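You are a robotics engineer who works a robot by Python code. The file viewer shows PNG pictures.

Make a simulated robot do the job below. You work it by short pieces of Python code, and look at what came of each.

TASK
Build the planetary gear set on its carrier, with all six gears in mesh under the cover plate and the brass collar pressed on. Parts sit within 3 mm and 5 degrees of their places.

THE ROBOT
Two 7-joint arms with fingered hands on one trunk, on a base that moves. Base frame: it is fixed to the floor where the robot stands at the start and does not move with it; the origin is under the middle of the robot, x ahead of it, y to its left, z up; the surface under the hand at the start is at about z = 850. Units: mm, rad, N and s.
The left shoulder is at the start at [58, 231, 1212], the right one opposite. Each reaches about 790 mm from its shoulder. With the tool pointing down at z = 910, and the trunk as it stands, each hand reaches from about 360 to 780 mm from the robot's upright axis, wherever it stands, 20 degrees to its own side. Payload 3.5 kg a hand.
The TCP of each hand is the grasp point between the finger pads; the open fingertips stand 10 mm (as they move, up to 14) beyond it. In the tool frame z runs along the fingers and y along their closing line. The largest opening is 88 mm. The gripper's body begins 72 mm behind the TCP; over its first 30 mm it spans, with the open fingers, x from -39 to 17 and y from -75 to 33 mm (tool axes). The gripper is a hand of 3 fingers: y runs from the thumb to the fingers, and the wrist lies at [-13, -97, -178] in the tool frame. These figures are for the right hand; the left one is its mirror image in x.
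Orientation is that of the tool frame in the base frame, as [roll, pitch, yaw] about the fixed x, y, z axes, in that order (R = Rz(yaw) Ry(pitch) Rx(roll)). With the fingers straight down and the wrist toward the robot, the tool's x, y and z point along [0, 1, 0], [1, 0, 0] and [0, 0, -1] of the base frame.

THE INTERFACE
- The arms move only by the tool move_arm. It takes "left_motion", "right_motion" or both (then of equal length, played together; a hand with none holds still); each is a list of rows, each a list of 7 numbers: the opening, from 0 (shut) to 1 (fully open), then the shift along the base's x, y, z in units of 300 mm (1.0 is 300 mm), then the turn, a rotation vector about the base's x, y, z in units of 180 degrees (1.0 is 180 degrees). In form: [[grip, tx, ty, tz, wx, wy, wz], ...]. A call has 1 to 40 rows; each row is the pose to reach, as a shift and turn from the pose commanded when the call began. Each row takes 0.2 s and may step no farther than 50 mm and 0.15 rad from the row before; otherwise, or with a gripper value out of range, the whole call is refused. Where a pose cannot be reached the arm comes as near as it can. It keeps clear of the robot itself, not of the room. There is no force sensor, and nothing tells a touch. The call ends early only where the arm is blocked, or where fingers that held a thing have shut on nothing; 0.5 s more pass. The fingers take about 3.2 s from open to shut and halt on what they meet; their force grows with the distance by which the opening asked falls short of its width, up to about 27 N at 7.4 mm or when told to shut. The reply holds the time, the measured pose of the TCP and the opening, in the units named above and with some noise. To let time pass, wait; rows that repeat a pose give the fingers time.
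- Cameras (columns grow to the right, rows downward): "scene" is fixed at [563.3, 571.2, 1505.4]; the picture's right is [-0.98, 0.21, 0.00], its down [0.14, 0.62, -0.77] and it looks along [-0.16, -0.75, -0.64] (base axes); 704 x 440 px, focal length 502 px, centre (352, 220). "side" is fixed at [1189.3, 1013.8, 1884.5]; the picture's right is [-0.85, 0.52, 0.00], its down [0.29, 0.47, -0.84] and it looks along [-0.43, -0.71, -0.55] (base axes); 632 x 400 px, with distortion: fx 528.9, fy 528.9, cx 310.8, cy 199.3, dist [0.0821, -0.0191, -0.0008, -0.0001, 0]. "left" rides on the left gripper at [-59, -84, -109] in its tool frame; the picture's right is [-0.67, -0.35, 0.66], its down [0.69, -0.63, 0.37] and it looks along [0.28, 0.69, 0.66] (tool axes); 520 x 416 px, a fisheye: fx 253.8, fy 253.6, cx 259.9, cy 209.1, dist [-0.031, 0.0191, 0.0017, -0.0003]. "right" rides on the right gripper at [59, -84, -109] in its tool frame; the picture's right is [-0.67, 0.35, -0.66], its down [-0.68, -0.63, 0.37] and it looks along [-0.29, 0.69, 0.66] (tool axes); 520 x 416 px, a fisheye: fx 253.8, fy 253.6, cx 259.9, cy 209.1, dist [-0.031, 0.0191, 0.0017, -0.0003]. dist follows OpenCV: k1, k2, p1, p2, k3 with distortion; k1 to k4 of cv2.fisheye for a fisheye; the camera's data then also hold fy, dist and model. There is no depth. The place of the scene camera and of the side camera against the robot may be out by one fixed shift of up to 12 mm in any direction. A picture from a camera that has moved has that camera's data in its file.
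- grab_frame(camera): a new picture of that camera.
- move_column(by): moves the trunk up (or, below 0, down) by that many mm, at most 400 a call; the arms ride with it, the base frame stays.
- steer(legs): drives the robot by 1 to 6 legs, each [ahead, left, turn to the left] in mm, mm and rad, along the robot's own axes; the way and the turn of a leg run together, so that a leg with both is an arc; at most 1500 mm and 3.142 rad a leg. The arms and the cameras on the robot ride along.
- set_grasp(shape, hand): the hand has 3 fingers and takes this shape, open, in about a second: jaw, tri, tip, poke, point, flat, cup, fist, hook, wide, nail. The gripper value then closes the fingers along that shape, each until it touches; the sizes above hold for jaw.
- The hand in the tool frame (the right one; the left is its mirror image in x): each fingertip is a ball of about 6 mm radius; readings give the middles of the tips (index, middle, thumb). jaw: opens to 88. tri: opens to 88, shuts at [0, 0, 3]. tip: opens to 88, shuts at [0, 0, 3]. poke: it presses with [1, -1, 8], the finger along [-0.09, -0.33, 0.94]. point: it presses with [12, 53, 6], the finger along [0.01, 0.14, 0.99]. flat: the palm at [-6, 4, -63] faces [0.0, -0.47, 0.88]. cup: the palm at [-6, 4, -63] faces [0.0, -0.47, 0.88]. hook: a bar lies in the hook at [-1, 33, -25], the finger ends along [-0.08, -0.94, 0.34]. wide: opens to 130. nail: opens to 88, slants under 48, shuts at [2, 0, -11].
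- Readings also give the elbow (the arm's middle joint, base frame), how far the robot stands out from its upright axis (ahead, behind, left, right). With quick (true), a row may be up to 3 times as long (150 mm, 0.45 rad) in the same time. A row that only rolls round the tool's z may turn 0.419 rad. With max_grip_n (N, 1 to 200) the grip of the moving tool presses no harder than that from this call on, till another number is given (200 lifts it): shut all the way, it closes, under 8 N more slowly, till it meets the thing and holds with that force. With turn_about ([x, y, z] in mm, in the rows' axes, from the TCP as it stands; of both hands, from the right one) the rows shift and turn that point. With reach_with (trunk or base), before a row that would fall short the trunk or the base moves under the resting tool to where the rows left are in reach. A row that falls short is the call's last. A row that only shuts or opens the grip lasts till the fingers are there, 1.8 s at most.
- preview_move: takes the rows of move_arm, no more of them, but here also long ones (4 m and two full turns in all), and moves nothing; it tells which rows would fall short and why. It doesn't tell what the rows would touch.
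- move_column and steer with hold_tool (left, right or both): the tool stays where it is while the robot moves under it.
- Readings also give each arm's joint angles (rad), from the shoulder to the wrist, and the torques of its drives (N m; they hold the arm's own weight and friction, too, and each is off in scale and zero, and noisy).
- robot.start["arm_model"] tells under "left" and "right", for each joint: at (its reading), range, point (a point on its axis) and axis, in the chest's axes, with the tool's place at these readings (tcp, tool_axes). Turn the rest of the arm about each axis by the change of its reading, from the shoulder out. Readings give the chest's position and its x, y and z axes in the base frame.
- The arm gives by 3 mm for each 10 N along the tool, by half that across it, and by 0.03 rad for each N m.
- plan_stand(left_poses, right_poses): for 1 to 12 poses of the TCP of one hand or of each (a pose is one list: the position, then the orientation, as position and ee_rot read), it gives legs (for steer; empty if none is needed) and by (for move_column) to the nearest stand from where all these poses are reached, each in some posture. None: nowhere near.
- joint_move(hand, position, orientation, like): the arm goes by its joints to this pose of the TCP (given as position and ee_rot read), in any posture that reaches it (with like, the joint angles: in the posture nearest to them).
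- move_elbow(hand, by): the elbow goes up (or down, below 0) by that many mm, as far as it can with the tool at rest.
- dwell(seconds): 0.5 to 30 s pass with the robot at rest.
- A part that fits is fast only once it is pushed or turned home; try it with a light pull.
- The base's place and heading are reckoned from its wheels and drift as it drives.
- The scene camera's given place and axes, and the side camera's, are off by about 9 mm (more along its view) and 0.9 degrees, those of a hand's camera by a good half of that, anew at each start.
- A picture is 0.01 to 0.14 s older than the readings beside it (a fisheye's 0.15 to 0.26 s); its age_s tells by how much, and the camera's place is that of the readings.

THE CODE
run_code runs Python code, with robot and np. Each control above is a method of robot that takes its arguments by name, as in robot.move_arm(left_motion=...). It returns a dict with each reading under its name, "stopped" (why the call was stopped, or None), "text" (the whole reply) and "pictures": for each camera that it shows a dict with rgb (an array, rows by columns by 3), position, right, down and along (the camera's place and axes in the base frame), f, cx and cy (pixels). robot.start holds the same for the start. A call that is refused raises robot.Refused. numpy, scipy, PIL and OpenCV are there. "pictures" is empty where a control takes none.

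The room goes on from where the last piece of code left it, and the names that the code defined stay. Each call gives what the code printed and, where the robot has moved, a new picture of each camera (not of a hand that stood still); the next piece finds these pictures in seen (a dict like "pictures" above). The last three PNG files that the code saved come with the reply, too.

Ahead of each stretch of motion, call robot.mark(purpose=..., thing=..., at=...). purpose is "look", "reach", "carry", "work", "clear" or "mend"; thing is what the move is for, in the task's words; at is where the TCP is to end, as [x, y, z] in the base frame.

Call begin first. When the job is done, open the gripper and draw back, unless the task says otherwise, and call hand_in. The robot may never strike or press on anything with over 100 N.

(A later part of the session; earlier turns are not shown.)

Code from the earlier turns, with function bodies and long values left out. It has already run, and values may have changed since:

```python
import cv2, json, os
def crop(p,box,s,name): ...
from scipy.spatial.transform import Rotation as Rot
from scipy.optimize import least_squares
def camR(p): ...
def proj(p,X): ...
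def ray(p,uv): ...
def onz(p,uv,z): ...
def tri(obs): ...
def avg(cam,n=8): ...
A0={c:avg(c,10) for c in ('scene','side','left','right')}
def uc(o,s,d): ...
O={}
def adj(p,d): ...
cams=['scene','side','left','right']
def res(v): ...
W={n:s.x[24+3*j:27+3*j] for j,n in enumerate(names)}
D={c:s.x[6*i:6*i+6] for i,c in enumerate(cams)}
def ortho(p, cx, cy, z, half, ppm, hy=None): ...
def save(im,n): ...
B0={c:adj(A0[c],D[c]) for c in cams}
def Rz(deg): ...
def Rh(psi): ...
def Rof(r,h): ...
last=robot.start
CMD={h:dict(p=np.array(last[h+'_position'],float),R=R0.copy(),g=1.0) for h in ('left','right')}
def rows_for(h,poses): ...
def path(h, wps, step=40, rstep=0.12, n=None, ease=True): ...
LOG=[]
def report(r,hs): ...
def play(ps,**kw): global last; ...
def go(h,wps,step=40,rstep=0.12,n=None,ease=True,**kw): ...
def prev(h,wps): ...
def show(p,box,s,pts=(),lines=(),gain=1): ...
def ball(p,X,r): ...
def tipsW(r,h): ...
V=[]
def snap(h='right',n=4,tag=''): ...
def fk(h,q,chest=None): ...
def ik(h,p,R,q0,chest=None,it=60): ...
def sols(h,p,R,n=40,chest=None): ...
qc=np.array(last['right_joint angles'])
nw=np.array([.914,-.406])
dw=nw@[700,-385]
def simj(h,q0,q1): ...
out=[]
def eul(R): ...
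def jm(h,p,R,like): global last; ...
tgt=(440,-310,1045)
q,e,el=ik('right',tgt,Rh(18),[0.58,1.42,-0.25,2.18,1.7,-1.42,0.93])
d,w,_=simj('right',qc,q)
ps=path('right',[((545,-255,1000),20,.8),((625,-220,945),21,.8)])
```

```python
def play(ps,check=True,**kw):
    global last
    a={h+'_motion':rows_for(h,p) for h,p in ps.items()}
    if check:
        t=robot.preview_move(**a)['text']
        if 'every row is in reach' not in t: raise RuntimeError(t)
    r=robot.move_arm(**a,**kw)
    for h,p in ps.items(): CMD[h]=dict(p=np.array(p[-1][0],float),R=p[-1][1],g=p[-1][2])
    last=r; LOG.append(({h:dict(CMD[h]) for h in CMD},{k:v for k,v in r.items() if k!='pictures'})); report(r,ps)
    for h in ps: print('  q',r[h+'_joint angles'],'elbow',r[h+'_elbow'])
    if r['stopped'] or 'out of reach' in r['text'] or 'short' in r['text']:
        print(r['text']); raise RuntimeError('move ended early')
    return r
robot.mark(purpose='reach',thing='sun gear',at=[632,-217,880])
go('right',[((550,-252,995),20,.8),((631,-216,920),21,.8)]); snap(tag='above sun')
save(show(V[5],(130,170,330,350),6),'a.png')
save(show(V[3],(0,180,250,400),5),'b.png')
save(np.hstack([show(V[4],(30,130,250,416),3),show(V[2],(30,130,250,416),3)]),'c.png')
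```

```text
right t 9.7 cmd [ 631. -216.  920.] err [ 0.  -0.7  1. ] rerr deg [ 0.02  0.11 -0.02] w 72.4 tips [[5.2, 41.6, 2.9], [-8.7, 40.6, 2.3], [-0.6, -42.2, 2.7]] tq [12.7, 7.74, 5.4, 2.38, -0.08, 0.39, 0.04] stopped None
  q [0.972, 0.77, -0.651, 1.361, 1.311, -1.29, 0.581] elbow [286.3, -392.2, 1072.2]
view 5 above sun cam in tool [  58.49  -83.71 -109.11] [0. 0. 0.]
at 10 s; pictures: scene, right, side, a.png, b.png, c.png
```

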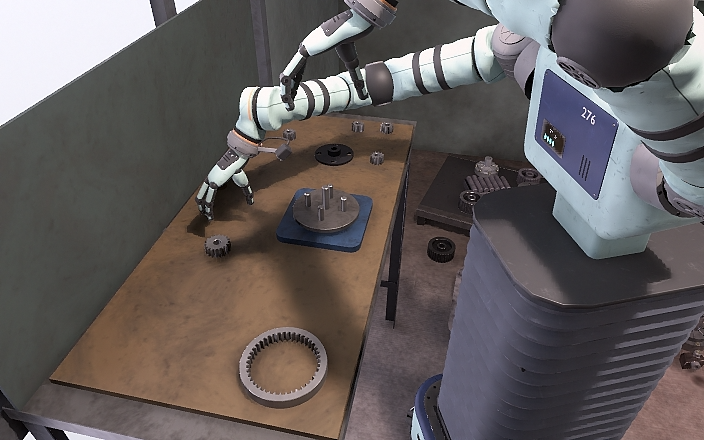

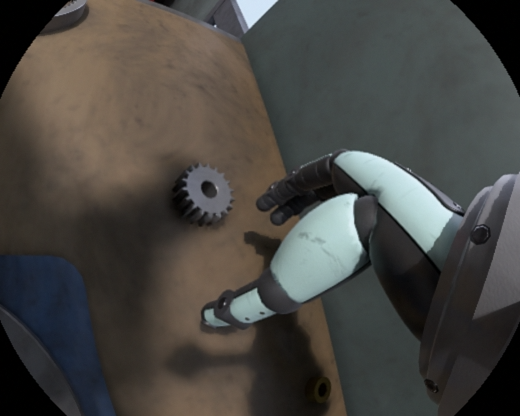

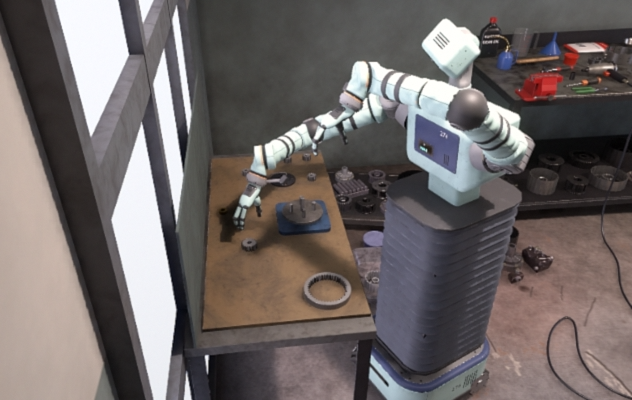

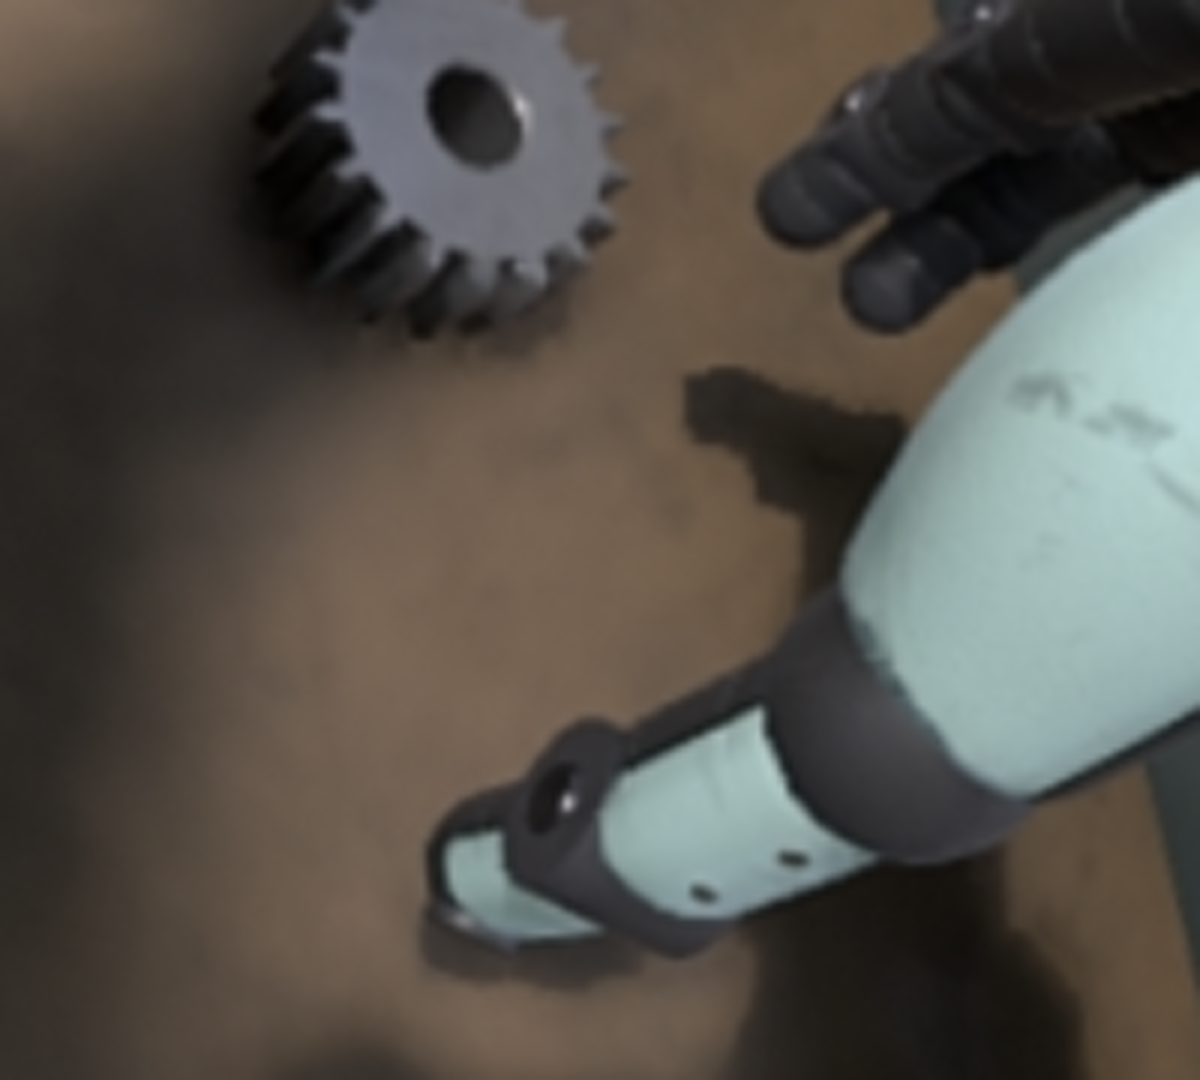

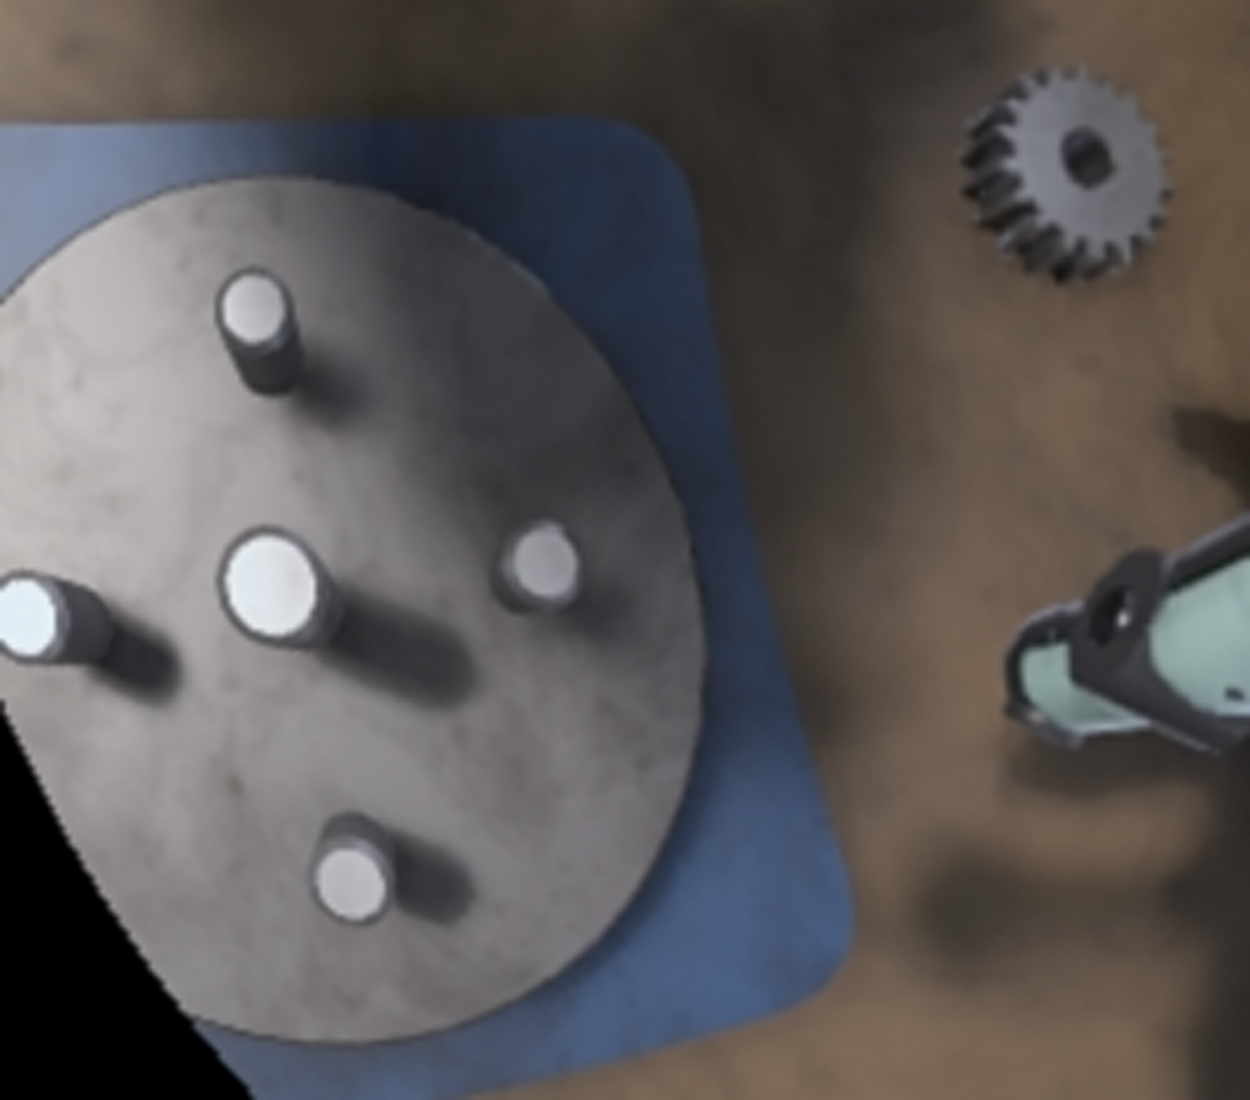

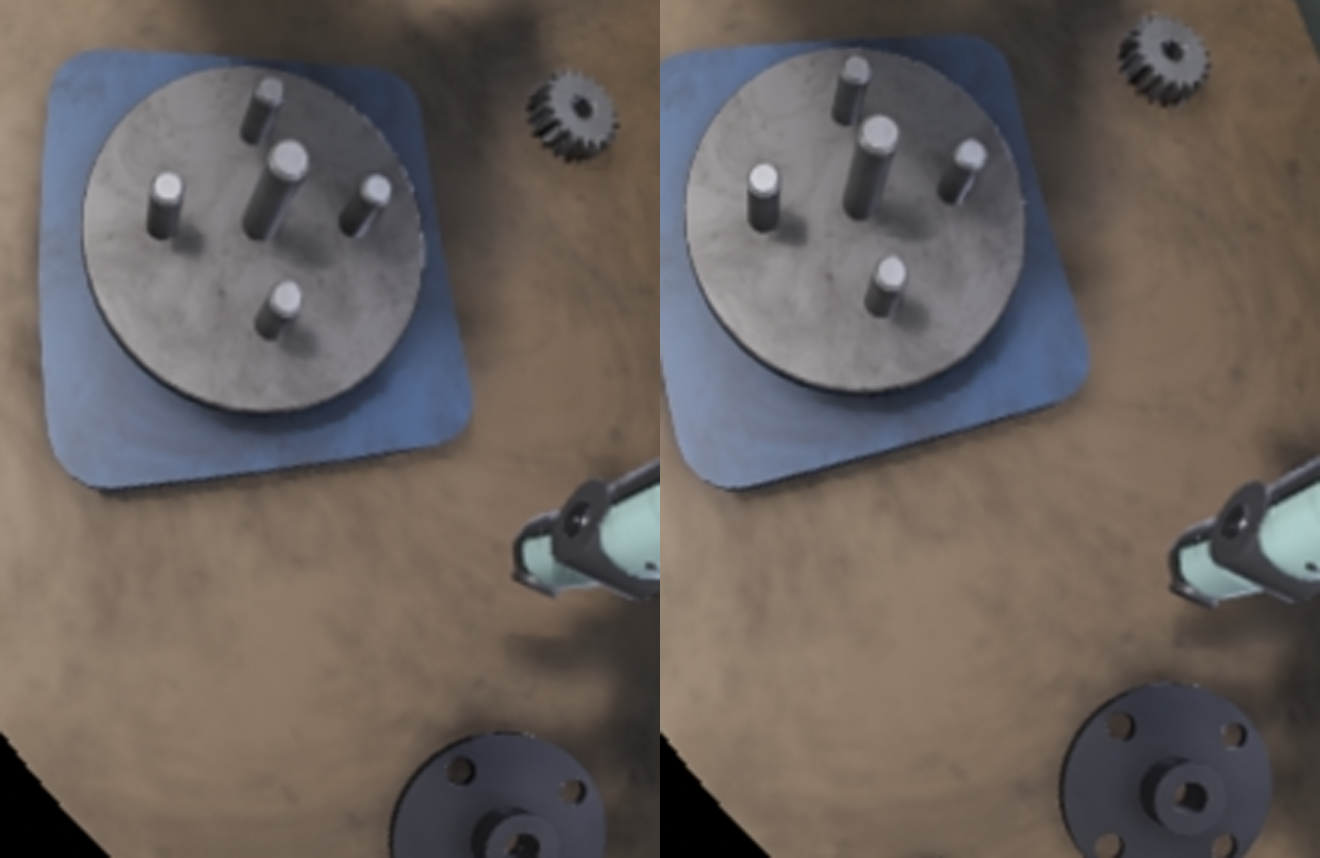

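```python
S1=avg('scene',6)
d=np.abs(S1['rgb']-A0['scene']['rgb'])*3
save(np.vstack([cv2.resize(d[100:420,170:420],None,fx=3,fy=3)]),'a.png')
save(show(V[5],(160,150,250,240),10),'b.png')
OB={} # view index -> name -> uv
OB[0]=O['right']; OB[1]=O['left']
OB[3]=uc((0,180),5,dict(yp=(252,307),c=(271,585),xp=(546,562),xm=(25,617),ym=(351,883),sun=(1088,157)))
OB[4]=uc((30,130),3,dict(yp=(269,91),c=(290,157),xp=(377,188),xm=(167,186),ym=(287,296),sun=(582,106),hub=(521,848),h2=(460,770),h1=(573,790)))
OB[2]=uc((30,130),3,dict(yp=(856-660,69),c=(880-660,131),xp=(971-660,153),xm=(763-660,178),ym=(891-660,271),sun=(1173-660,50),hub=(1190-660,796),h2=(1120-660,725),h1=(1235-660,734)))
for n in ('c','xp','xm','yp','ym','sun','hub','h1','h2'):
    print(n,tri([(V[i],OB[i][n]) for i in (0,2,3,4) if n in OB[i]]))
print(onz(V[5],(209,189),885), onz(B0['scene'],(217,241.5),887))
```

```text
c (array([ 442.453, -206.924,  948.738]), [array([-0.7, -0.4]), array([0.7, 1. ]), array([-0.5, -0.8]), array([0.8, 0.5])])
xp (array([ 477.34 , -222.032,  926.74 ]), [array([-0.5, -0.2]), array([0.6, 0.5]), array([-0.7, -0.8]), array([0.7, 0.6])])
xm (array([ 408.326, -191.822,  927.426]), [array([-0.8,  0. ]), array([1. , 0.3]), array([-1. , -0.5]), array([1. , 0.3])])
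yp (array([ 458.09 , -172.547,  926.341]), [array([-0.9, -0. ]), array([0.6, 0.4]), array([-0.2, -0.2]), array([1.1, 0.1])])
ym (array([ 427.327, -241.092,  927.688]), [array([-0.6, -0.1]), array([0.9, 0.5]), array([-0.9, -0.7]), array([0.6, 0.4])])
sun (array([ 637.498, -213.315,  880.821]), [array([ 0.1, -0.4]), array([0.2, 0.2]), array([-1.2, -0.2]), array([0.4, 0.6])])
hub (array([ 380.344, -455.539,  883.743]), [array([-0.5,  0.3]), array([ 0.2, -0. ]), array([ 0.6, -0.2])])
h1 (array([ 417.467, -463.877,  870.94 ]), [array([-0.5,  0.3]), array([ 0.1, -0.3]), array([ 0.7, -0. ])])
h2 (array([ 388.552, -418.938,  870.091]), [array([-0.4,  0.2]), array([ 0.3, -0. ]), array([ 0.4, -0.2])])
[[ 657.359 -162.291  885.   ]] [[ 658.065 -162.994  887.   ]]
at 10 s; pictures: a.png, b.png
```

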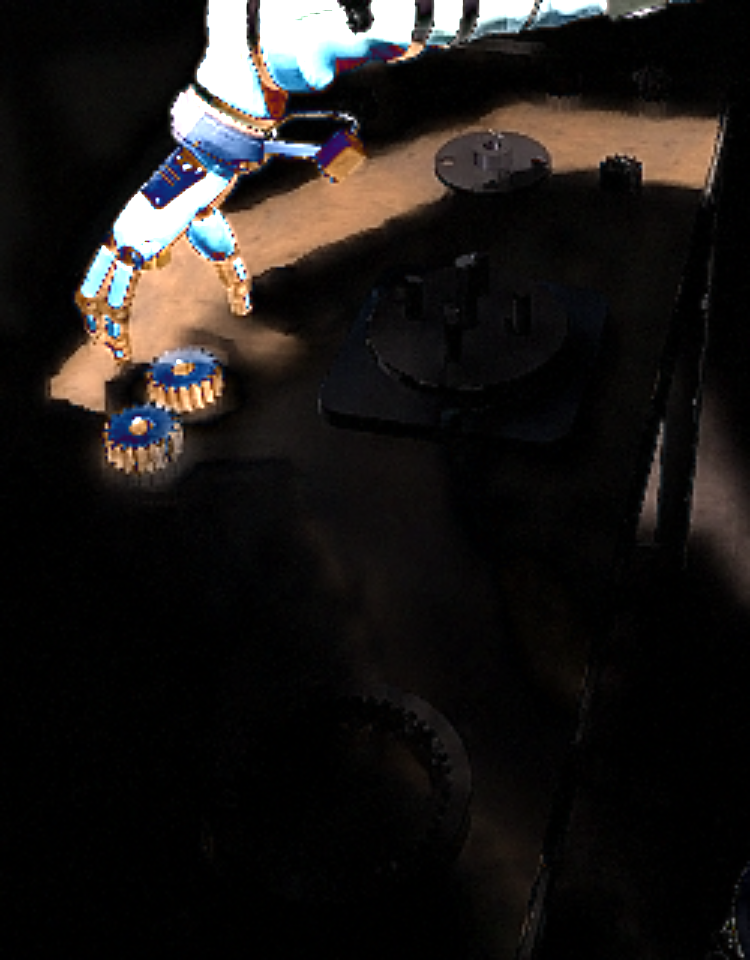

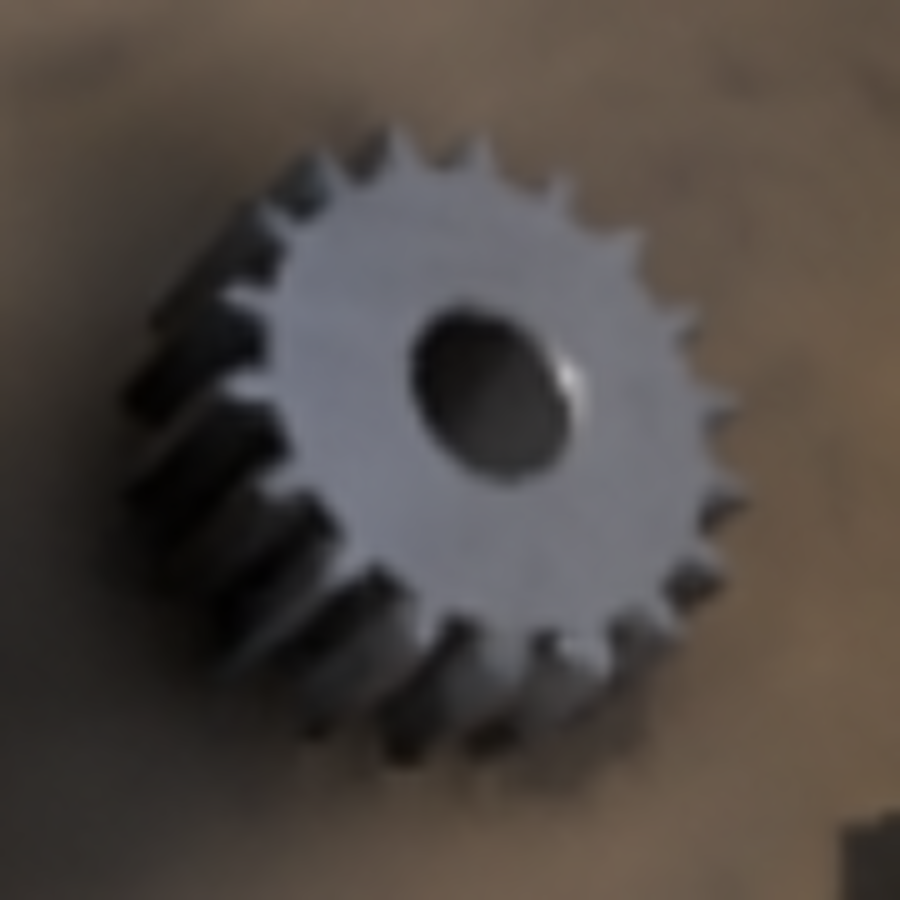

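```python
for i,v in enumerate(V): print(i,v['hand'],(v['tR'].T@(v['position']-v['tp'])).round(2),Rot.from_matrix(v['tR'].T@camR(v)).as_rotvec().round(4), Rot.from_matrix(v['cmd']['R'].T@camR(v)).as_rotvec().round(4),(v['cmd']['R'].T@(v['position']-v['cmd']['p'])).round(2))
OB[5]=uc((160,150),10,dict(sun2=(495,392)))
O['scene']['sun2']=np.array([217,241.6])
S1s=avg('side',6)
T=V[5]['tp']+V[5]['tips']@V[5]['tR'].T; print(proj(V[5],T))
save(np.hstack([show(S1,(190,180,265,265),10,[]),show(S1s,(225,190,275,258),12.5,[])]),'a.png')
save(np.hstack([ortho(V[5],660,-162,882,35,9),ortho(V[3],637,-213,882,35,9)]),'b.png')
save(np.vstack([np.hstack([ortho(V[i],443,-207,897,80,4) for i in (3,4)]),np.hstack([ortho(p,443,-207,897,80,4) for p in (V[2],B0['scene'])])]),'c.png')
```

```text
0 right [  59.07  -82.5  -108.15] [-0.726  0.817  2.286] [-0.727  0.819  2.283] [  59.1  -82.8 -107.9]
1 left [ -57.59  -85.56 -110.44] [-0.727 -0.819 -2.28 ] [-0.727 -0.816 -2.281] [ -57.8  -85.2 -110.6]
2 right [  58.03  -82.88 -110.2 ] [-0.728  0.82   2.282] [-0.729  0.824  2.286] [  60.65  -84.25 -108.9 ]
3 right [  58.45  -82.25 -108.93] [-0.726  0.817  2.283] [-0.759  0.808  2.333] [  62.55 -166.01 -161.7 ]
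4 right [  57.89  -83.38 -110.1 ] [-0.726  0.817  2.28 ] [-0.725  0.82   2.285] [  58.41  -83.01 -110.5 ]
5 right [  58.49  -83.71 -109.11] [-0.723  0.819  2.282] [-0.721  0.817  2.283] [  57.76  -83.77 -110.3 ]
[[268.929 207.638]
 [281.971 221.708]
 [222.476 318.014]]
at 10 s; pictures: a.png, b.png, c.png
```

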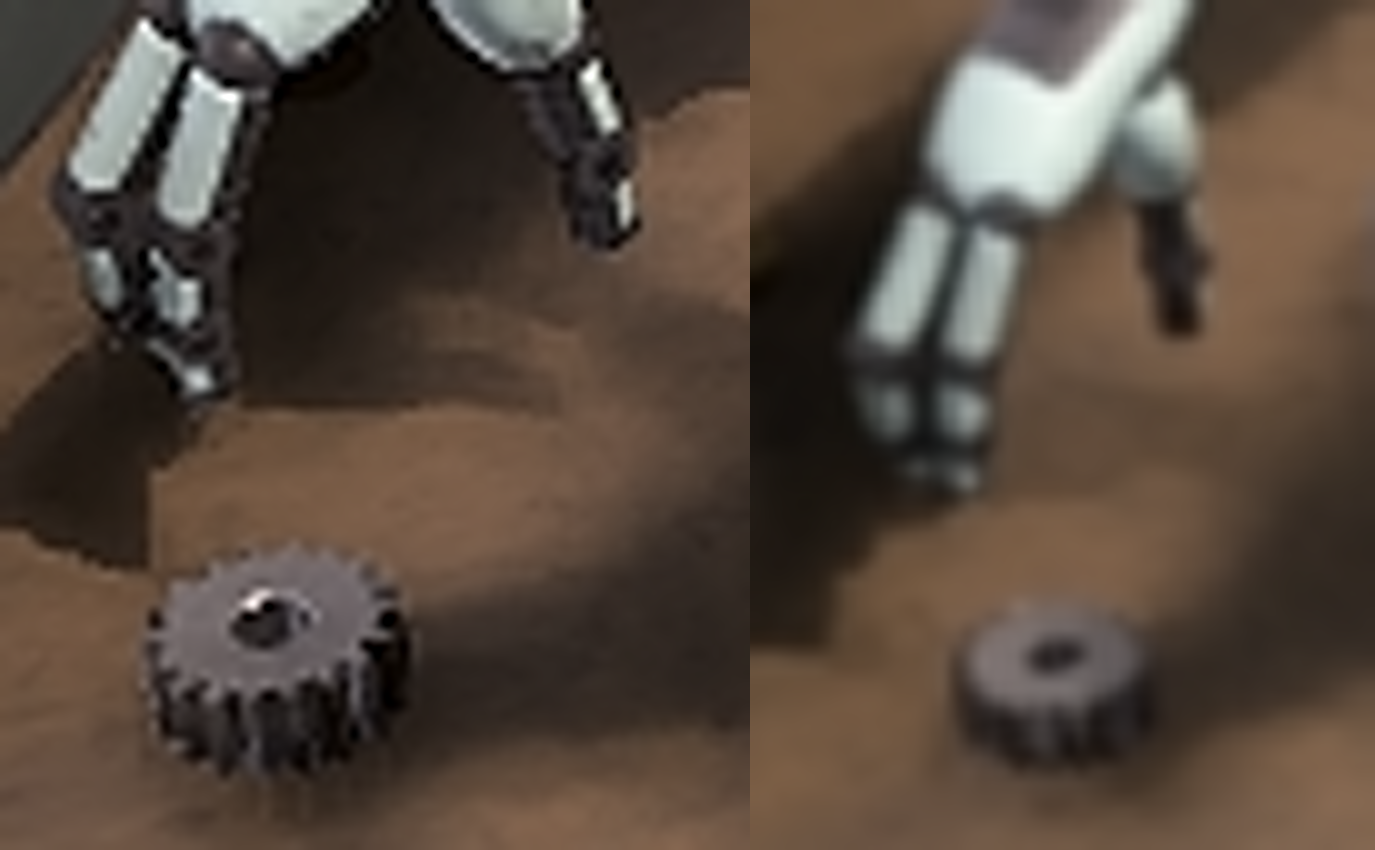

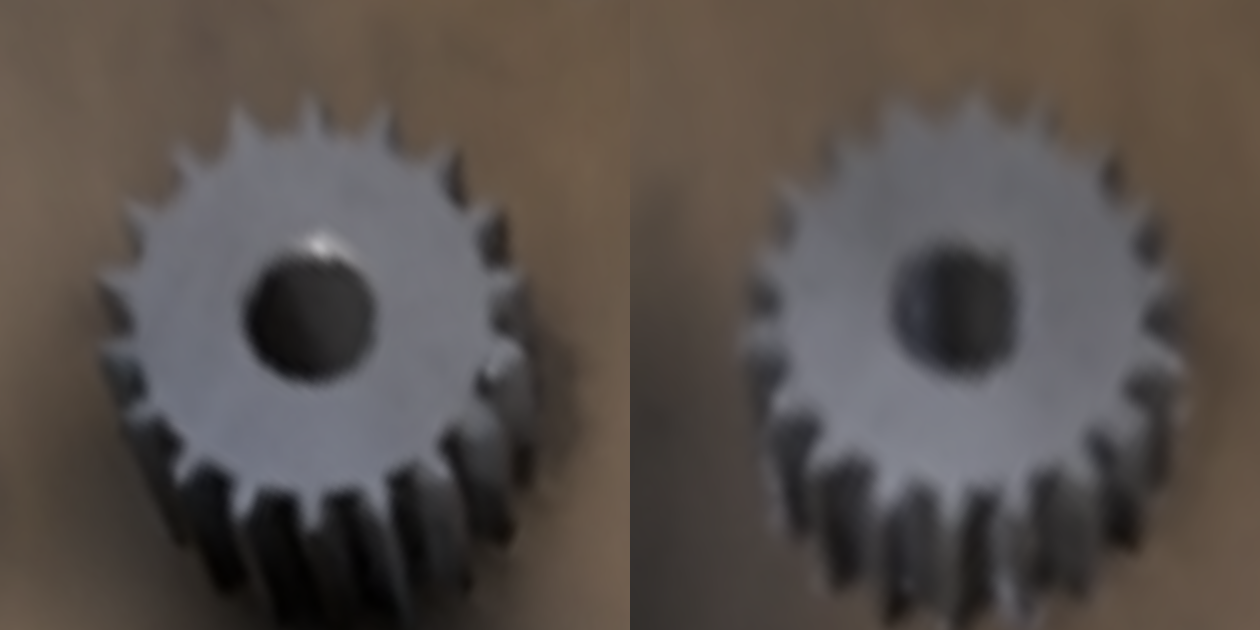

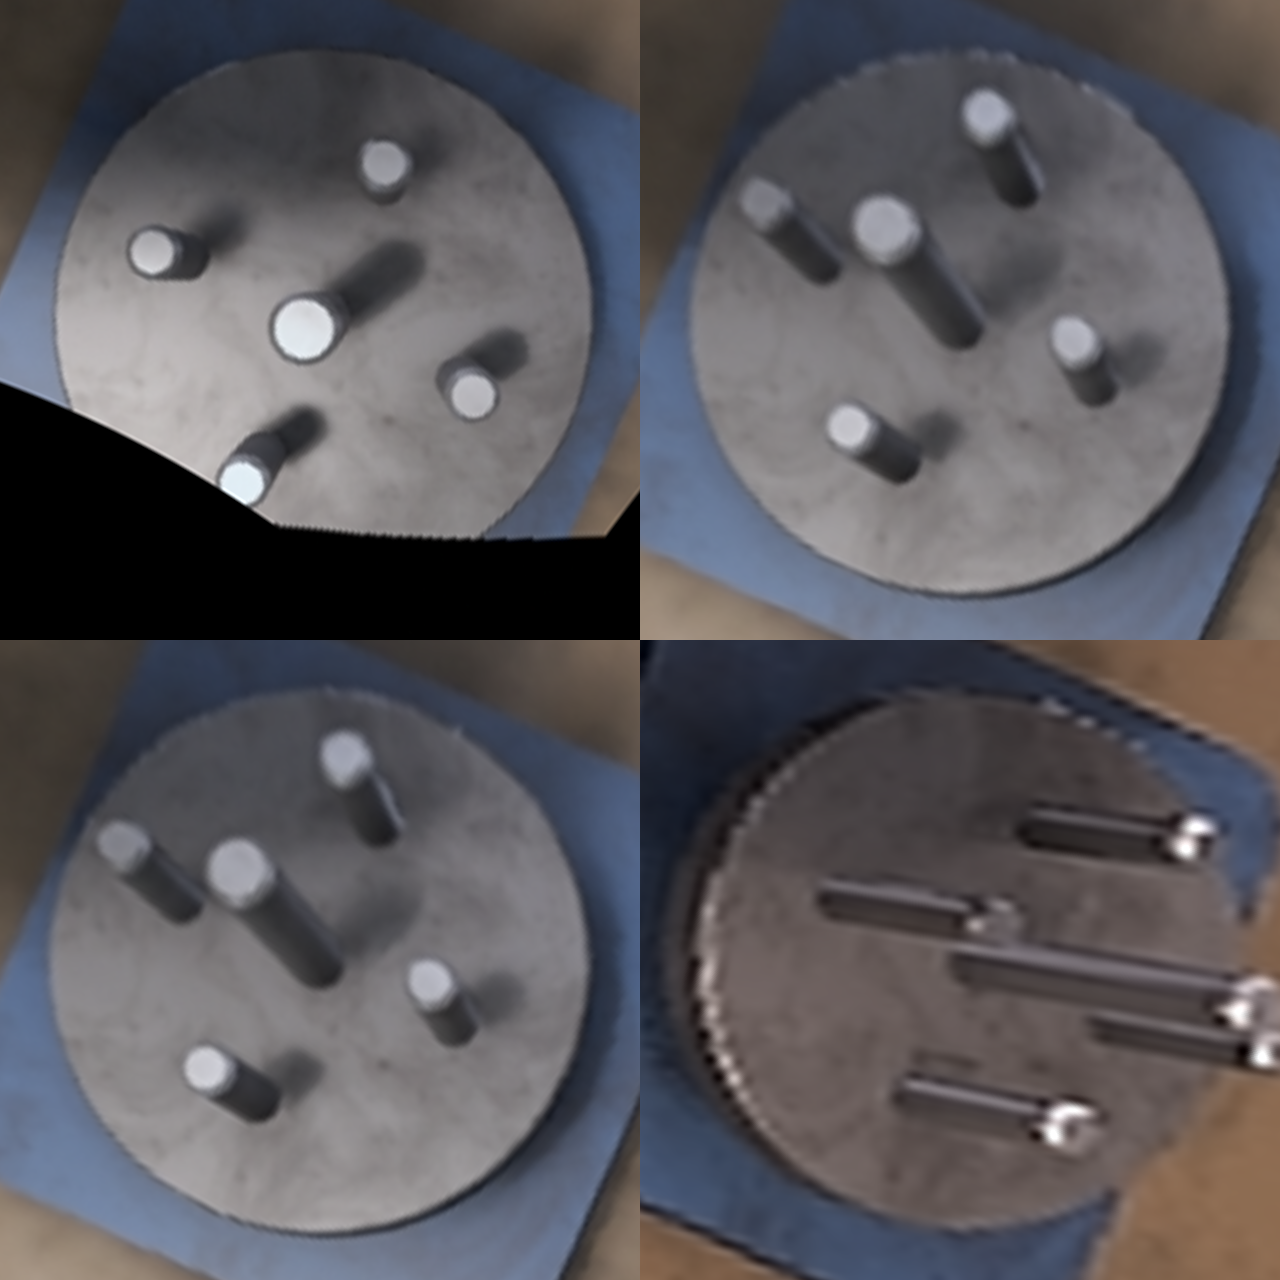

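```python
from scipy.sparse import lil_matrix
O['scene'].update(uc((190,180),10,dict(sun2=(272,617)))); O['side'].update(uc((225,190),12.5,dict(sun2=(1057-750,655))))
MD={c:np.zeros(6) for c in cams}; MD['scene']=D['scene'].copy(); MD['side']=D['side'].copy(); MD['left']=D['left'].copy()
def C(v,cam=None): return adj(v,MD[cam or v['hand']])
def hp(p):
    im=p['rgb'].astype(np.float32); g=np.log(im.sum(2)+10)
    r,gn,b=[cv2.GaussianBlur(im[...,i],(0,0),1.0) for i in range(3)]
    m=((r>gn*1.1)&(gn>b*1.08)&(r>55)&(gn<b*1.9)).astype(np.uint8); m=cv2.erode(m,np.ones((5,5)))
    return g,m
def oimg(p,img,cx,cy,z,half,ppm):
    n=int(2*half*ppm); u,v=np.meshgrid(np.arange(n),np.arange(n))
    X=np.stack([cx+half-(v+.5)/ppm,cy+half-(u+.5)/ppm,np.full(u.shape,z)],-1).reshape(-1,3)
    q=proj(p,X).reshape(n,n,2).astype(np.float32)
    return [cv2.remap(a.astype(np.float32),q[...,0],q[...,1],cv2.INTER_CUBIC) for a in img]
def tracks(views,z,cx=500,cy=-220,half=450,ppm=1,w=18,sr=7,stepg=24):
    I={}
    for k,p in views.items():
        g,m=oimg(p,hp(p),cx,cy,z,half,ppm); m=(m>.99).astype(np.float32)
        f=cv2.GaussianBlur(g,(0,0),1.0)-cv2.GaussianBlur(g*m,(0,0),3.5)/(cv2.GaussianBlur(m,(0,0),3.5)+1e-6); I[k]=(f,m)
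    n=int(2*half*ppm); out=[]
    for v in range(w+sr,n-w-sr,stepg):
        for u in range(w+sr,n-w-sr,stepg):
            X=lambda u,v:np.array([cx+half-(v+.5)/ppm,cy+half-(u+.5)/ppm,z])
            ks=[k for k in I if I[k][1][v-w-2:v+w+3,u-w-2:u+w+3].min()>0 and np.abs(I[k][0][v-w:v+w+1,u-w:u+w+1]).max()<0.16]
            if len(ks)<2: continue
            ks.sort(key=lambda k:np.linalg.norm(views[k]['position']-X(u,v)))
            k0=ks[0]; t=I[k0][0][v-w:v+w+1,u-w:u+w+1]; tr={k0:proj(views[k0],X(u,v))[0]}
            for k in ks[1:]:
                cc=cv2.matchTemplate(I[k][0][v-w-sr:v+w+sr+1,u-w-sr:u+w+sr+1],t,cv2.TM_CCOEFF_NORMED)
                a,b=np.unravel_index(cc.argmax(),cc.shape)
                if cc.max()<0.62 or min(a,b)==0 or max(a,b)==2*sr: continue
                yy,xx=np.mgrid[-1:2,-1:2].reshape(2,-1); co=np.linalg.lstsq(np.c_[xx**2,xx*yy,yy**2,xx,yy,xx*0+1],cc[a-1:a+2,b-1:b+2].ravel(),rcond=None)[0]
                H=np.array([[2*co[0],co[1]],[co[1],2*co[2]]])
                if np.linalg.eigvalsh(H).max()>-0.03: continue
                dx,dy=-np.linalg.solve(H,co[3:5])
                tr[k]=proj(views[k],X(u+b-sr+dx,v+a-sr+dy))[0]
            if len(tr)>1: out.append((X(u,v),tr))
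    return out
def allviews(ids): 
    d={i:C(V[i]) for i in ids}; d['scene']=C(A0['scene'],'scene'); return d
TR=tracks(allviews(range(6)),865)
from collections import Counter
print(len(TR),Counter(k for _,t in TR for k in t))
TIPOBS=[('right',5,np.array([4.9,41.4,2.8]),np.array([263.4,203.4])),('right',5,np.array([-9.0,41.0,2.6]),np.array([277.6,217.6]))]
MOUNT={}
def mounts():
    for h in ('left','right'):
        vs=[v for v in V if v['hand']==h]
        MOUNT[h]=(np.mean([v['tR'].T@(v['position']-v['tp']) for v in vs],0),Rot.from_matrix([v['tR'].T@camR(v) for v in vs]).mean().as_matrix())
def toolpose(v):
    t,R=MOUNT[v['hand']]; Q=camR(v)@R.T; return v['position']-Q@t,Q
def bundle(ids,sp=0.3,sr=0.001,tipsig=2.0,verbose=True):
    global W,ZT,VD
    mounts()
    obs={i:dict(OB.get(i,{})) for i in ids}; obs['scene']=dict(O['scene']); obs['side']=dict(O['side'])
    base={i:V[i] for i in ids}; base['scene']=A0['scene']; base['side']=A0['side']
    camof={k:(k if isinstance(k,str) else V[k]['hand']) for k in base}
    nm=[n for n,c in Counter(n for k in obs for n in obs[k]).items() if c>1]
    Xn=np.array([tri([(C(base[k],camof[k]),obs[k][n]) for k in obs if n in obs[k]])[0] for n in nm])
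    ni={k:[j for j,n in enumerate(nm) if n in obs[k]] for k in obs}; nuv={k:np.array([obs[k][nm[j]] for j in ni[k]]) for k in obs}
    ti={k:[j for j,(X,t) in enumerate(TR) if k in t] for k in obs}; tuv={k:np.array([TR[j][1][k] for j in ti[k]]) for k in obs}
    nv=len(ids); ids=list(ids)
    def unpack(x): return x[:24].reshape(4,6),x[24:24+6*nv].reshape(nv,6),x[24+6*nv],x[25+6*nv:].reshape(-1,3)
    def f(x,info=False):
        M,E,zt,X=unpack(x); r=[]; q={}
        for i,c in enumerate(cams):
            a,b=(8,0.01) if i<2 else (3,0.006); r+=[M[i,:3]/a,M[i,3:]/b]
        r+=[(E[:,:3]/sp).ravel(),(E[:,3:]/sr).ravel()]
        S=np.zeros((len(TR),3)); Wt=np.zeros(len(TR))+1e-12; inf={}
        for k in base:
            q[k]=adj(base[k],M[cams.index(camof[k])]+(0 if isinstance(k,str) else E[ids.index(k)]))
            if ni[k]: e=(proj(q[k],X[ni[k]])-nuv[k]); r.append(e.ravel()/0.3); inf[k]=[e.std().round(2)]
            if ti[k]:
                Y=onz(q[k],tuv[k],zt); w=(q[k]['f']/np.linalg.norm(Y-q[k]['position'],axis=1))**2; S[ti[k]]+=Y*w[:,None]; Wt[ti[k]]+=w
        S/=Wt[:,None]
        for k in base:
            if ti[k]: e=proj(q[k],S[ti[k]])-tuv[k]; r.append(e.ravel()/0.35); inf.setdefault(k,[]).append(np.median(np.abs(e)).round(2))
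        z=np.array([X[nm.index(n),2] for n in ('pA','pB','pC','pD','sun','sun2','ring')]); r.append((z-z.mean())/0.3)
        Pn=np.array([X[nm.index(n)] for n in ('xp','yp','xm','ym')]); r.append((Pn[:,2]-Pn[:,2].mean())/0.05); c=X[nm.index('c')]
        U=np.array([Rz(-90*i)@(Pn[i]-c) for i in range(4)])[:,:2]; r.append((U-U.mean(0)).ravel()/0.05)
        for h,i,t,uv in TIPOBS:
            P,Q=toolpose(V[i]); e=proj(adj(V[i],M[cams.index(h)]),P+Q@t)[0]-uv; r.append(e/tipsig); inf[('tip',len(inf))]=e.round(1)
        if info: return inf,U.mean(0)
        return np.concatenate(r)
    x0=np.r_[np.concatenate([MD[c] for c in cams]),np.zeros(6*nv),865,Xn.ravel()]
    s=least_squares(f,x0,x_scale='jac',loss='soft_l1',max_nfev=60)
    M,E,ZT,X=unpack(s.x); sd=np.sqrt(np.diag(np.linalg.pinv(s.jac.T@s.jac,rcond=1e-15)))
    for i,c in enumerate(cams): MD[c]=M[i].copy()
    W=dict(zip(nm,X)); VD=dict(zip(ids,E))
    inf,U=f(s.x,True)
    print('cost',s.cost,'ZT',ZT,sd[24+6*nv],'pin r',np.linalg.norm(U),'ang',np.degrees(np.arctan2(U[1],U[0]))); print(M*[1,1,1,1e3,1e3,1e3]); print('sd right',sd[18:24]*[1,1,1,1e3,1e3,1e3])
    if verbose: print(E*[1,1,1,1e3,1e3,1e3]); print(inf); print({n:W[n].round(1).tolist() for n in W})
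bundle(range(6),0.5,0.002,50)
bundle(range(6),0.05,0.0001,50)
```

```text
253 Counter({'scene': 225, 0: 199, 2: 172, 4: 160, 1: 157, 5: 88, 3: 56})
cost 81.4373476488208 ZT 864.1854141992064 3.0097224030875163 pin r 37.24834112171151 ang -24.334940164771016
[[ -5.43    6.186 -15.959  12.323   9.831  -4.245]
 [  6.782   0.758  -0.439  -1.719  14.104  -1.036]
 [  3.64   -4.935  -1.457  -3.33   -4.31    1.783]
 [  1.908  -0.199   3.257  -4.974  -8.58    8.834]]
sd right [2.563 2.25  2.609 2.155 1.721 2.14 ]
[[-0.125  0.27  -0.263  1.356 -1.381 -0.758]
 [ 0.065 -0.072 -0.037 -0.328 -0.397  0.191]
 [ 0.047  0.48   0.623  0.422 -0.269  0.287]
 [-0.157 -0.199  0.    -4.734 -5.597 -1.547]
 [ 0.039 -0.082  0.469 -1.293  1.527  0.629]
 [ 0.257 -0.427 -0.908  1.11   2.351  2.666]]
{0: [np.float64(0.13), np.float64(0.03)], 1: [np.float64(0.22), np.float64(0.04)], 2: [np.float64(0.18), np.float64(0.03)], 3: [np.float64(0.19), np.float64(0.06)], 4: [np.float64(0.21), np.float64(0.03)], 5: [np.float64(0.0), np.float64(0.03)], 'scene': [np.float64(0.16), np.float64(0.03)], 'side': [np.float64(0.26)], ('tip', 8): array([4.1, 3.9]), ('tip', 9): array([3.3, 3.5])}
{'sun': [632.4, -215.4, 884.5], 'col': [652.2, -375.8, 876.9], 'c': [443.6, -207.3, 949.3], 'yp': [459.0, -173.3, 927.9], 'xp': [477.6, -222.6, 927.9], 'xm': [409.7, -191.9, 927.9], 'ym': [428.3, -241.2, 927.9], 'hub': [379.8, -453.3, 883.8], 'h2': [388.3, -417.2, 869.9], 'h1': [416.7, -462.0, 870.0], 'h4': [369.9, -490.1, 870.9], 'h3': [343.9, -445.6, 870.4], 'pA': [475.3, -559.8, 884.6], 'pD': [284.9, -404.7, 884.7], 'pB': [294.0, -566.2, 884.6], 'pC': [220.9, -543.8, 884.7], 'sun2': [659.8, -162.5, 884.6], 'ring': [568.3, 132.6, 884.6]}
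cost 250.9199523046349 ZT 860.4002467314483 4.42276301015717 pin r 37.35096830839365 ang -24.398235066522993
[[ -8.521   5.448 -15.707  12.347  11.437  -3.446]
 [  1.428   0.948  -4.062  -1.614  15.157   0.372]
 [  7.676  -9.31   -2.715  -3.766  -4.318   3.844]
 [  4.787   6.749   5.339  -4.883  -8.67   10.575]]
sd right [3.009 2.014 2.931 1.194 0.782 1.123]
[[ 0.01   0.002 -0.038  0.968 -0.059 -0.21 ]
 [ 0.001 -0.001 -0.001 -0.001 -0.001  0.001]
 [-0.006 -0.007  0.542  0.017 -0.001 -0.033]
 [-2.328  0.498 -0.002 -0.119 -0.141 -0.072]
 [-0.003  0.007  0.015 -1.019  0.125  0.289]
 [ 0.27  -1.485 -0.039  0.072  0.064  0.174]]
{0: [np.float64(0.14), np.float64(0.06)], 1: [np.float64(0.25), np.float64(0.05)], 2: [np.float64(0.17), np.float64(0.05)], 3: [np.float64(0.29), np.float64(0.15)], 4: [np.float64(0.19), np.float64(0.07)], 5: [np.float64(0.07), np.float64(0.06)], 'scene': [np.float64(0.18), np.float64(0.04)], 'side': [np.float64(0.27)], ('tip', 8): array([-0.2, -6.4]), ('tip', 9): array([-0.7, -6.4])}
{'sun': [633.9, -222.0, 880.9], 'col': [653.6, -383.4, 873.1], 'c': [444.0, -213.8, 946.0], 'yp': [459.4, -179.7, 924.4], 'xp': [478.0, -229.2, 924.4], 'xm': [409.9, -198.3, 924.4], 'ym': [428.5, -247.8, 924.4], 'hub': [379.5, -461.0, 880.4], 'h2': [388.0, -424.7, 866.4], 'h1': [416.5, -469.7, 866.5], 'h4': [369.2, -497.7, 867.3], 'h3': [343.2, -453.0, 866.8], 'pA': [475.2, -568.0, 881.1], 'pD': [284.1, -411.7, 881.1], 'pB': [292.8, -574.0, 881.0], 'pC': [219.5, -551.2, 881.1], 'sun2': [661.9, -168.8, 881.1], 'ring': [570.2, 128.4, 881.1]}
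at 10 s; pictures: none, as the robot has not moved
```

```python
bundle(range(6),0.5,0.002,1.5)
def tcp_for(center,R,off): return np.array(center,float)-R@np.array(off,float)
sun=W['sun2'].copy(); g=tcp_for(sun,Rh(21),(-1.5,0.3,-5.5)); print(g)
robot.mark(purpose='reach',thing='sun gear',at=list(g))
go('right',[(g+[-1,-2,26],21,.8),(g,21,.8)],step=20); v=snap(tag='round sun')
def circ(c,r,n=60,R=np.eye(3)):
    t=np.linspace(0,2*np.pi,n); return np.array(c)+np.c_[r*np.cos(t),r*np.sin(t),0*t]@R.T
save(show(C(v),(180,180,320,340),7,[sun],[circ(sun,25),circ(sun,7.5),circ(sun-[0,0,20],25)]),'a.png')
```

```text
cost 82.48258663143719 ZT 864.4671766152594 2.2040500405501584 pin r 37.31085799472375 ang -24.422124786871887
[[ -7.518   4.188 -15.695  12.268  11.014  -3.28 ]
 [  3.492  -0.354  -0.831  -1.458  14.987   0.138]
 [  4.646  -7.361  -2.626  -2.355  -3.863   2.679]
 [  4.133   1.946   3.173  -5.995  -7.838   9.87 ]]
sd right [0.8   0.77  2.638 1.919 1.573 1.9  ]
[[-0.012  0.112 -0.222  1.621 -1.254 -0.703]
 [ 0.071 -0.078 -0.055 -0.245 -0.367  0.274]
 [ 0.079  0.363  0.722  0.513 -0.385  0.282]
 [-0.182 -0.186  0.038 -4.717 -5.774 -1.599]
 [-0.105 -0.035  0.271 -1.242  1.308  0.632]
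 [ 0.21  -0.291 -0.799  1.086  2.196  2.599]]
{0: [np.float64(0.13), np.float64(0.03)], 1: [np.float64(0.22), np.float64(0.04)], 2: [np.float64(0.18), np.float64(0.03)], 3: [np.float64(0.19), np.float64(0.06)], 4: [np.float64(0.21), np.float64(0.03)], 5: [np.float64(0.01), np.float64(0.03)], 'scene': [np.float64(0.16), np.float64(0.03)], 'side': [np.float64(0.26)], ('tip', 8): array([0.6, 0.5]), ('tip', 9): array([-0.1,  0.2])}
{'sun': [633.0, -218.7, 884.8], 'col': [652.6, -379.3, 877.2], 'c': [443.9, -210.2, 949.7], 'yp': [459.4, -176.3, 928.3], 'xp': [477.9, -225.7, 928.3], 'xm': [410.0, -194.8, 928.3], 'ym': [428.5, -244.2, 928.3], 'hub': [379.7, -456.6, 884.1], 'h2': [388.2, -420.4, 870.2], 'h1': [416.6, -465.3, 870.3], 'h4': [369.6, -493.4, 871.2], 'h3': [343.7, -448.8, 870.7], 'pA': [475.1, -563.3, 884.9], 'pD': [284.7, -407.7, 885.0], 'pB': [293.5, -569.5, 884.9], 'pC': [220.4, -546.9, 885.0], 'sun2': [660.5, -165.7, 884.9], 'ring': [569.4, 130.0, 885.0]}
[ 659.683 -164.384  879.439]
right t 11.3 cmd [ 659.7 -164.4  879.4] err [ 0.3 -1.2 -0.1] rerr deg [ 0.02  0.11 -0.02] w 72.4 tips [[5.2, 41.6, 2.9], [-8.7, 40.6, 2.3], [-0.6, -42.2, 2.7]] tq [14.51, 5.95, 4.63, 2.54, -0.13, 0.48, 0.03] stopped None
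  q [1.044, 0.574, -0.71, 1.108, 1.189, -1.169, 0.517] elbow [310.8, -336.0, 1057.9]
view 6 round sun cam in tool [  57.1   -83.71 -109.71] [0. 0. 0.]
at 11 s; pictures: scene, right, side, a.png
```

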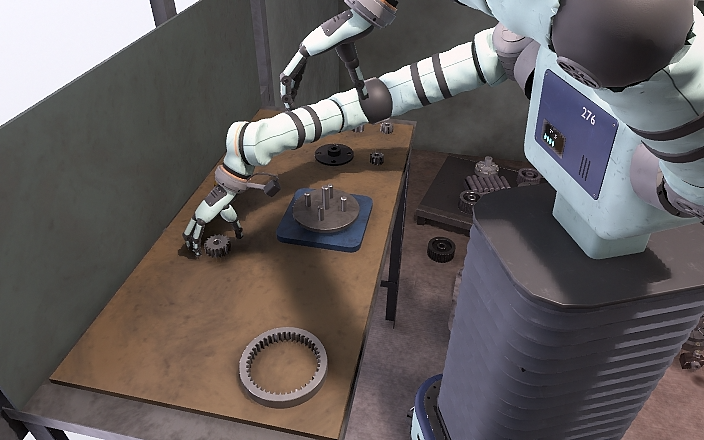

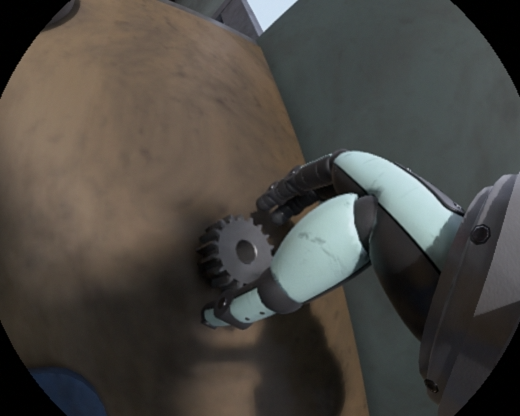

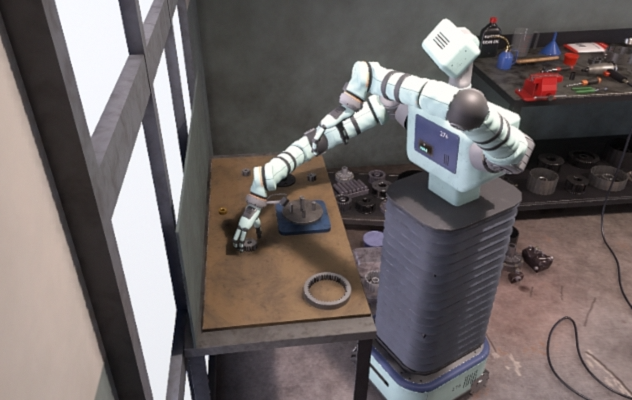

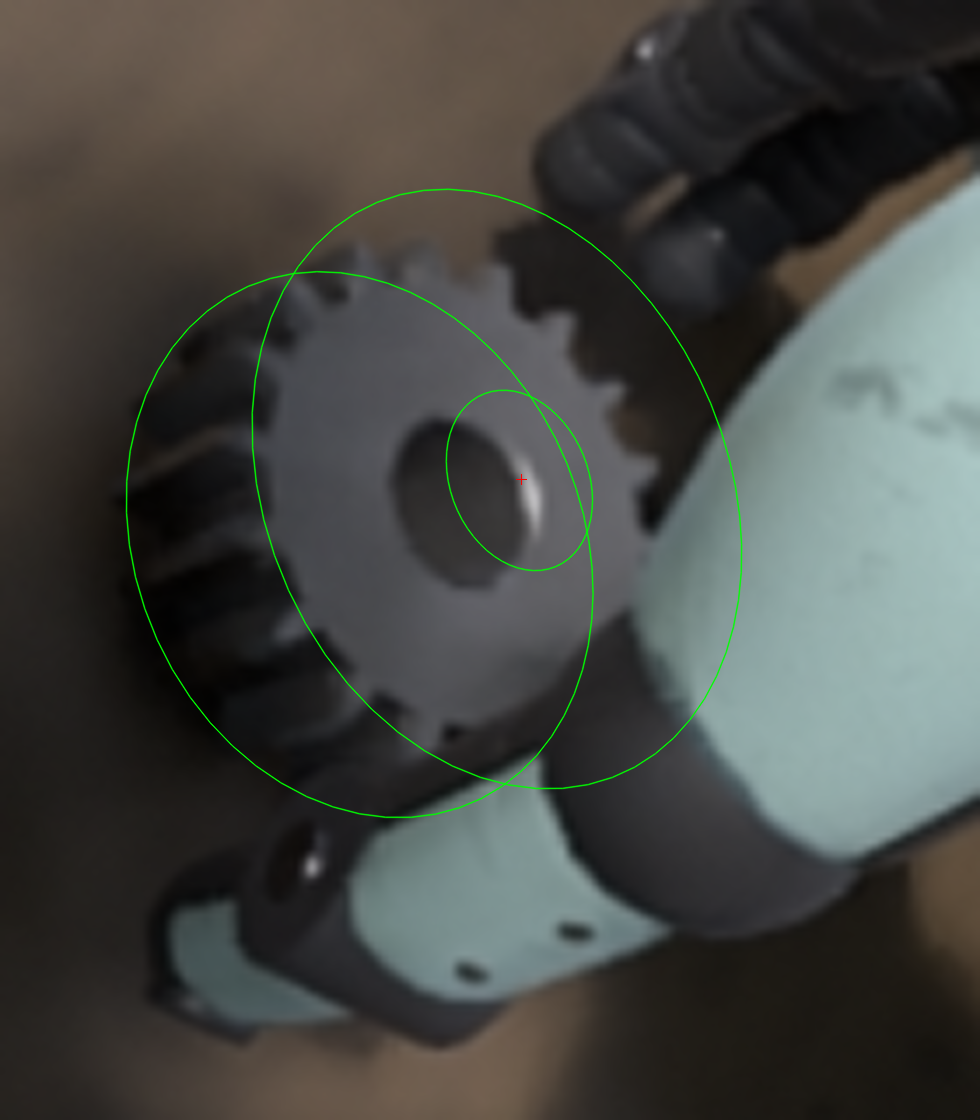

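```python
v2=avg('right',4); print(v2['position'],v['position'],seen['right']['position'],v2['age_s'])
print(np.abs(v2['rgb']-v['rgb']).mean(), np.abs(seen['right']['rgb']-v['rgb']).mean(), np.abs(last['pictures']['right']['rgb']-v['rgb']).mean())
OB[6]=uc((180,180),7,dict(sun2=(464,502)))
print(tri([(C(V[5]),OB[5]['sun2']),(C(V[6]),OB[6]['sun2'])]))
S2=avg('scene',4); S2s=avg('side',4)
T=tipsW(last,'right')
save(np.hstack([show(C(S2,'scene'),(175,200,255,280),9,list(T)+[sun],[circ(sun,25),circ(sun-[0,0,20],25)],1.4),show(C(S2s,'side'),(220,205,280,265),12,list(T)+[sun],gain=1.4)]),'a.png')
TR=tracks(allviews(range(7)),863); bundle(range(7),0.5,0.002,1.5)
```

```text
[ 561.6 -142.3  989.2] [ 561.6 -142.3  989.2] [ 561.6 -142.3  989.2] 0.243
Traceback (most recent call last):
  File "code16", line 3, in <module>
    print(np.abs(v2['rgb']-v['rgb']).mean(), np.abs(seen['right']['rgb']-v['rgb']).mean(), np.abs(last['pictures']['right']['rgb']-v['rgb']).mean())
                                                                                                  ~~~~~~~~~~~~~~~~^^^^^^^^^
KeyError: 'right'
at 11 s; pictures: none, as the robot has not moved
```

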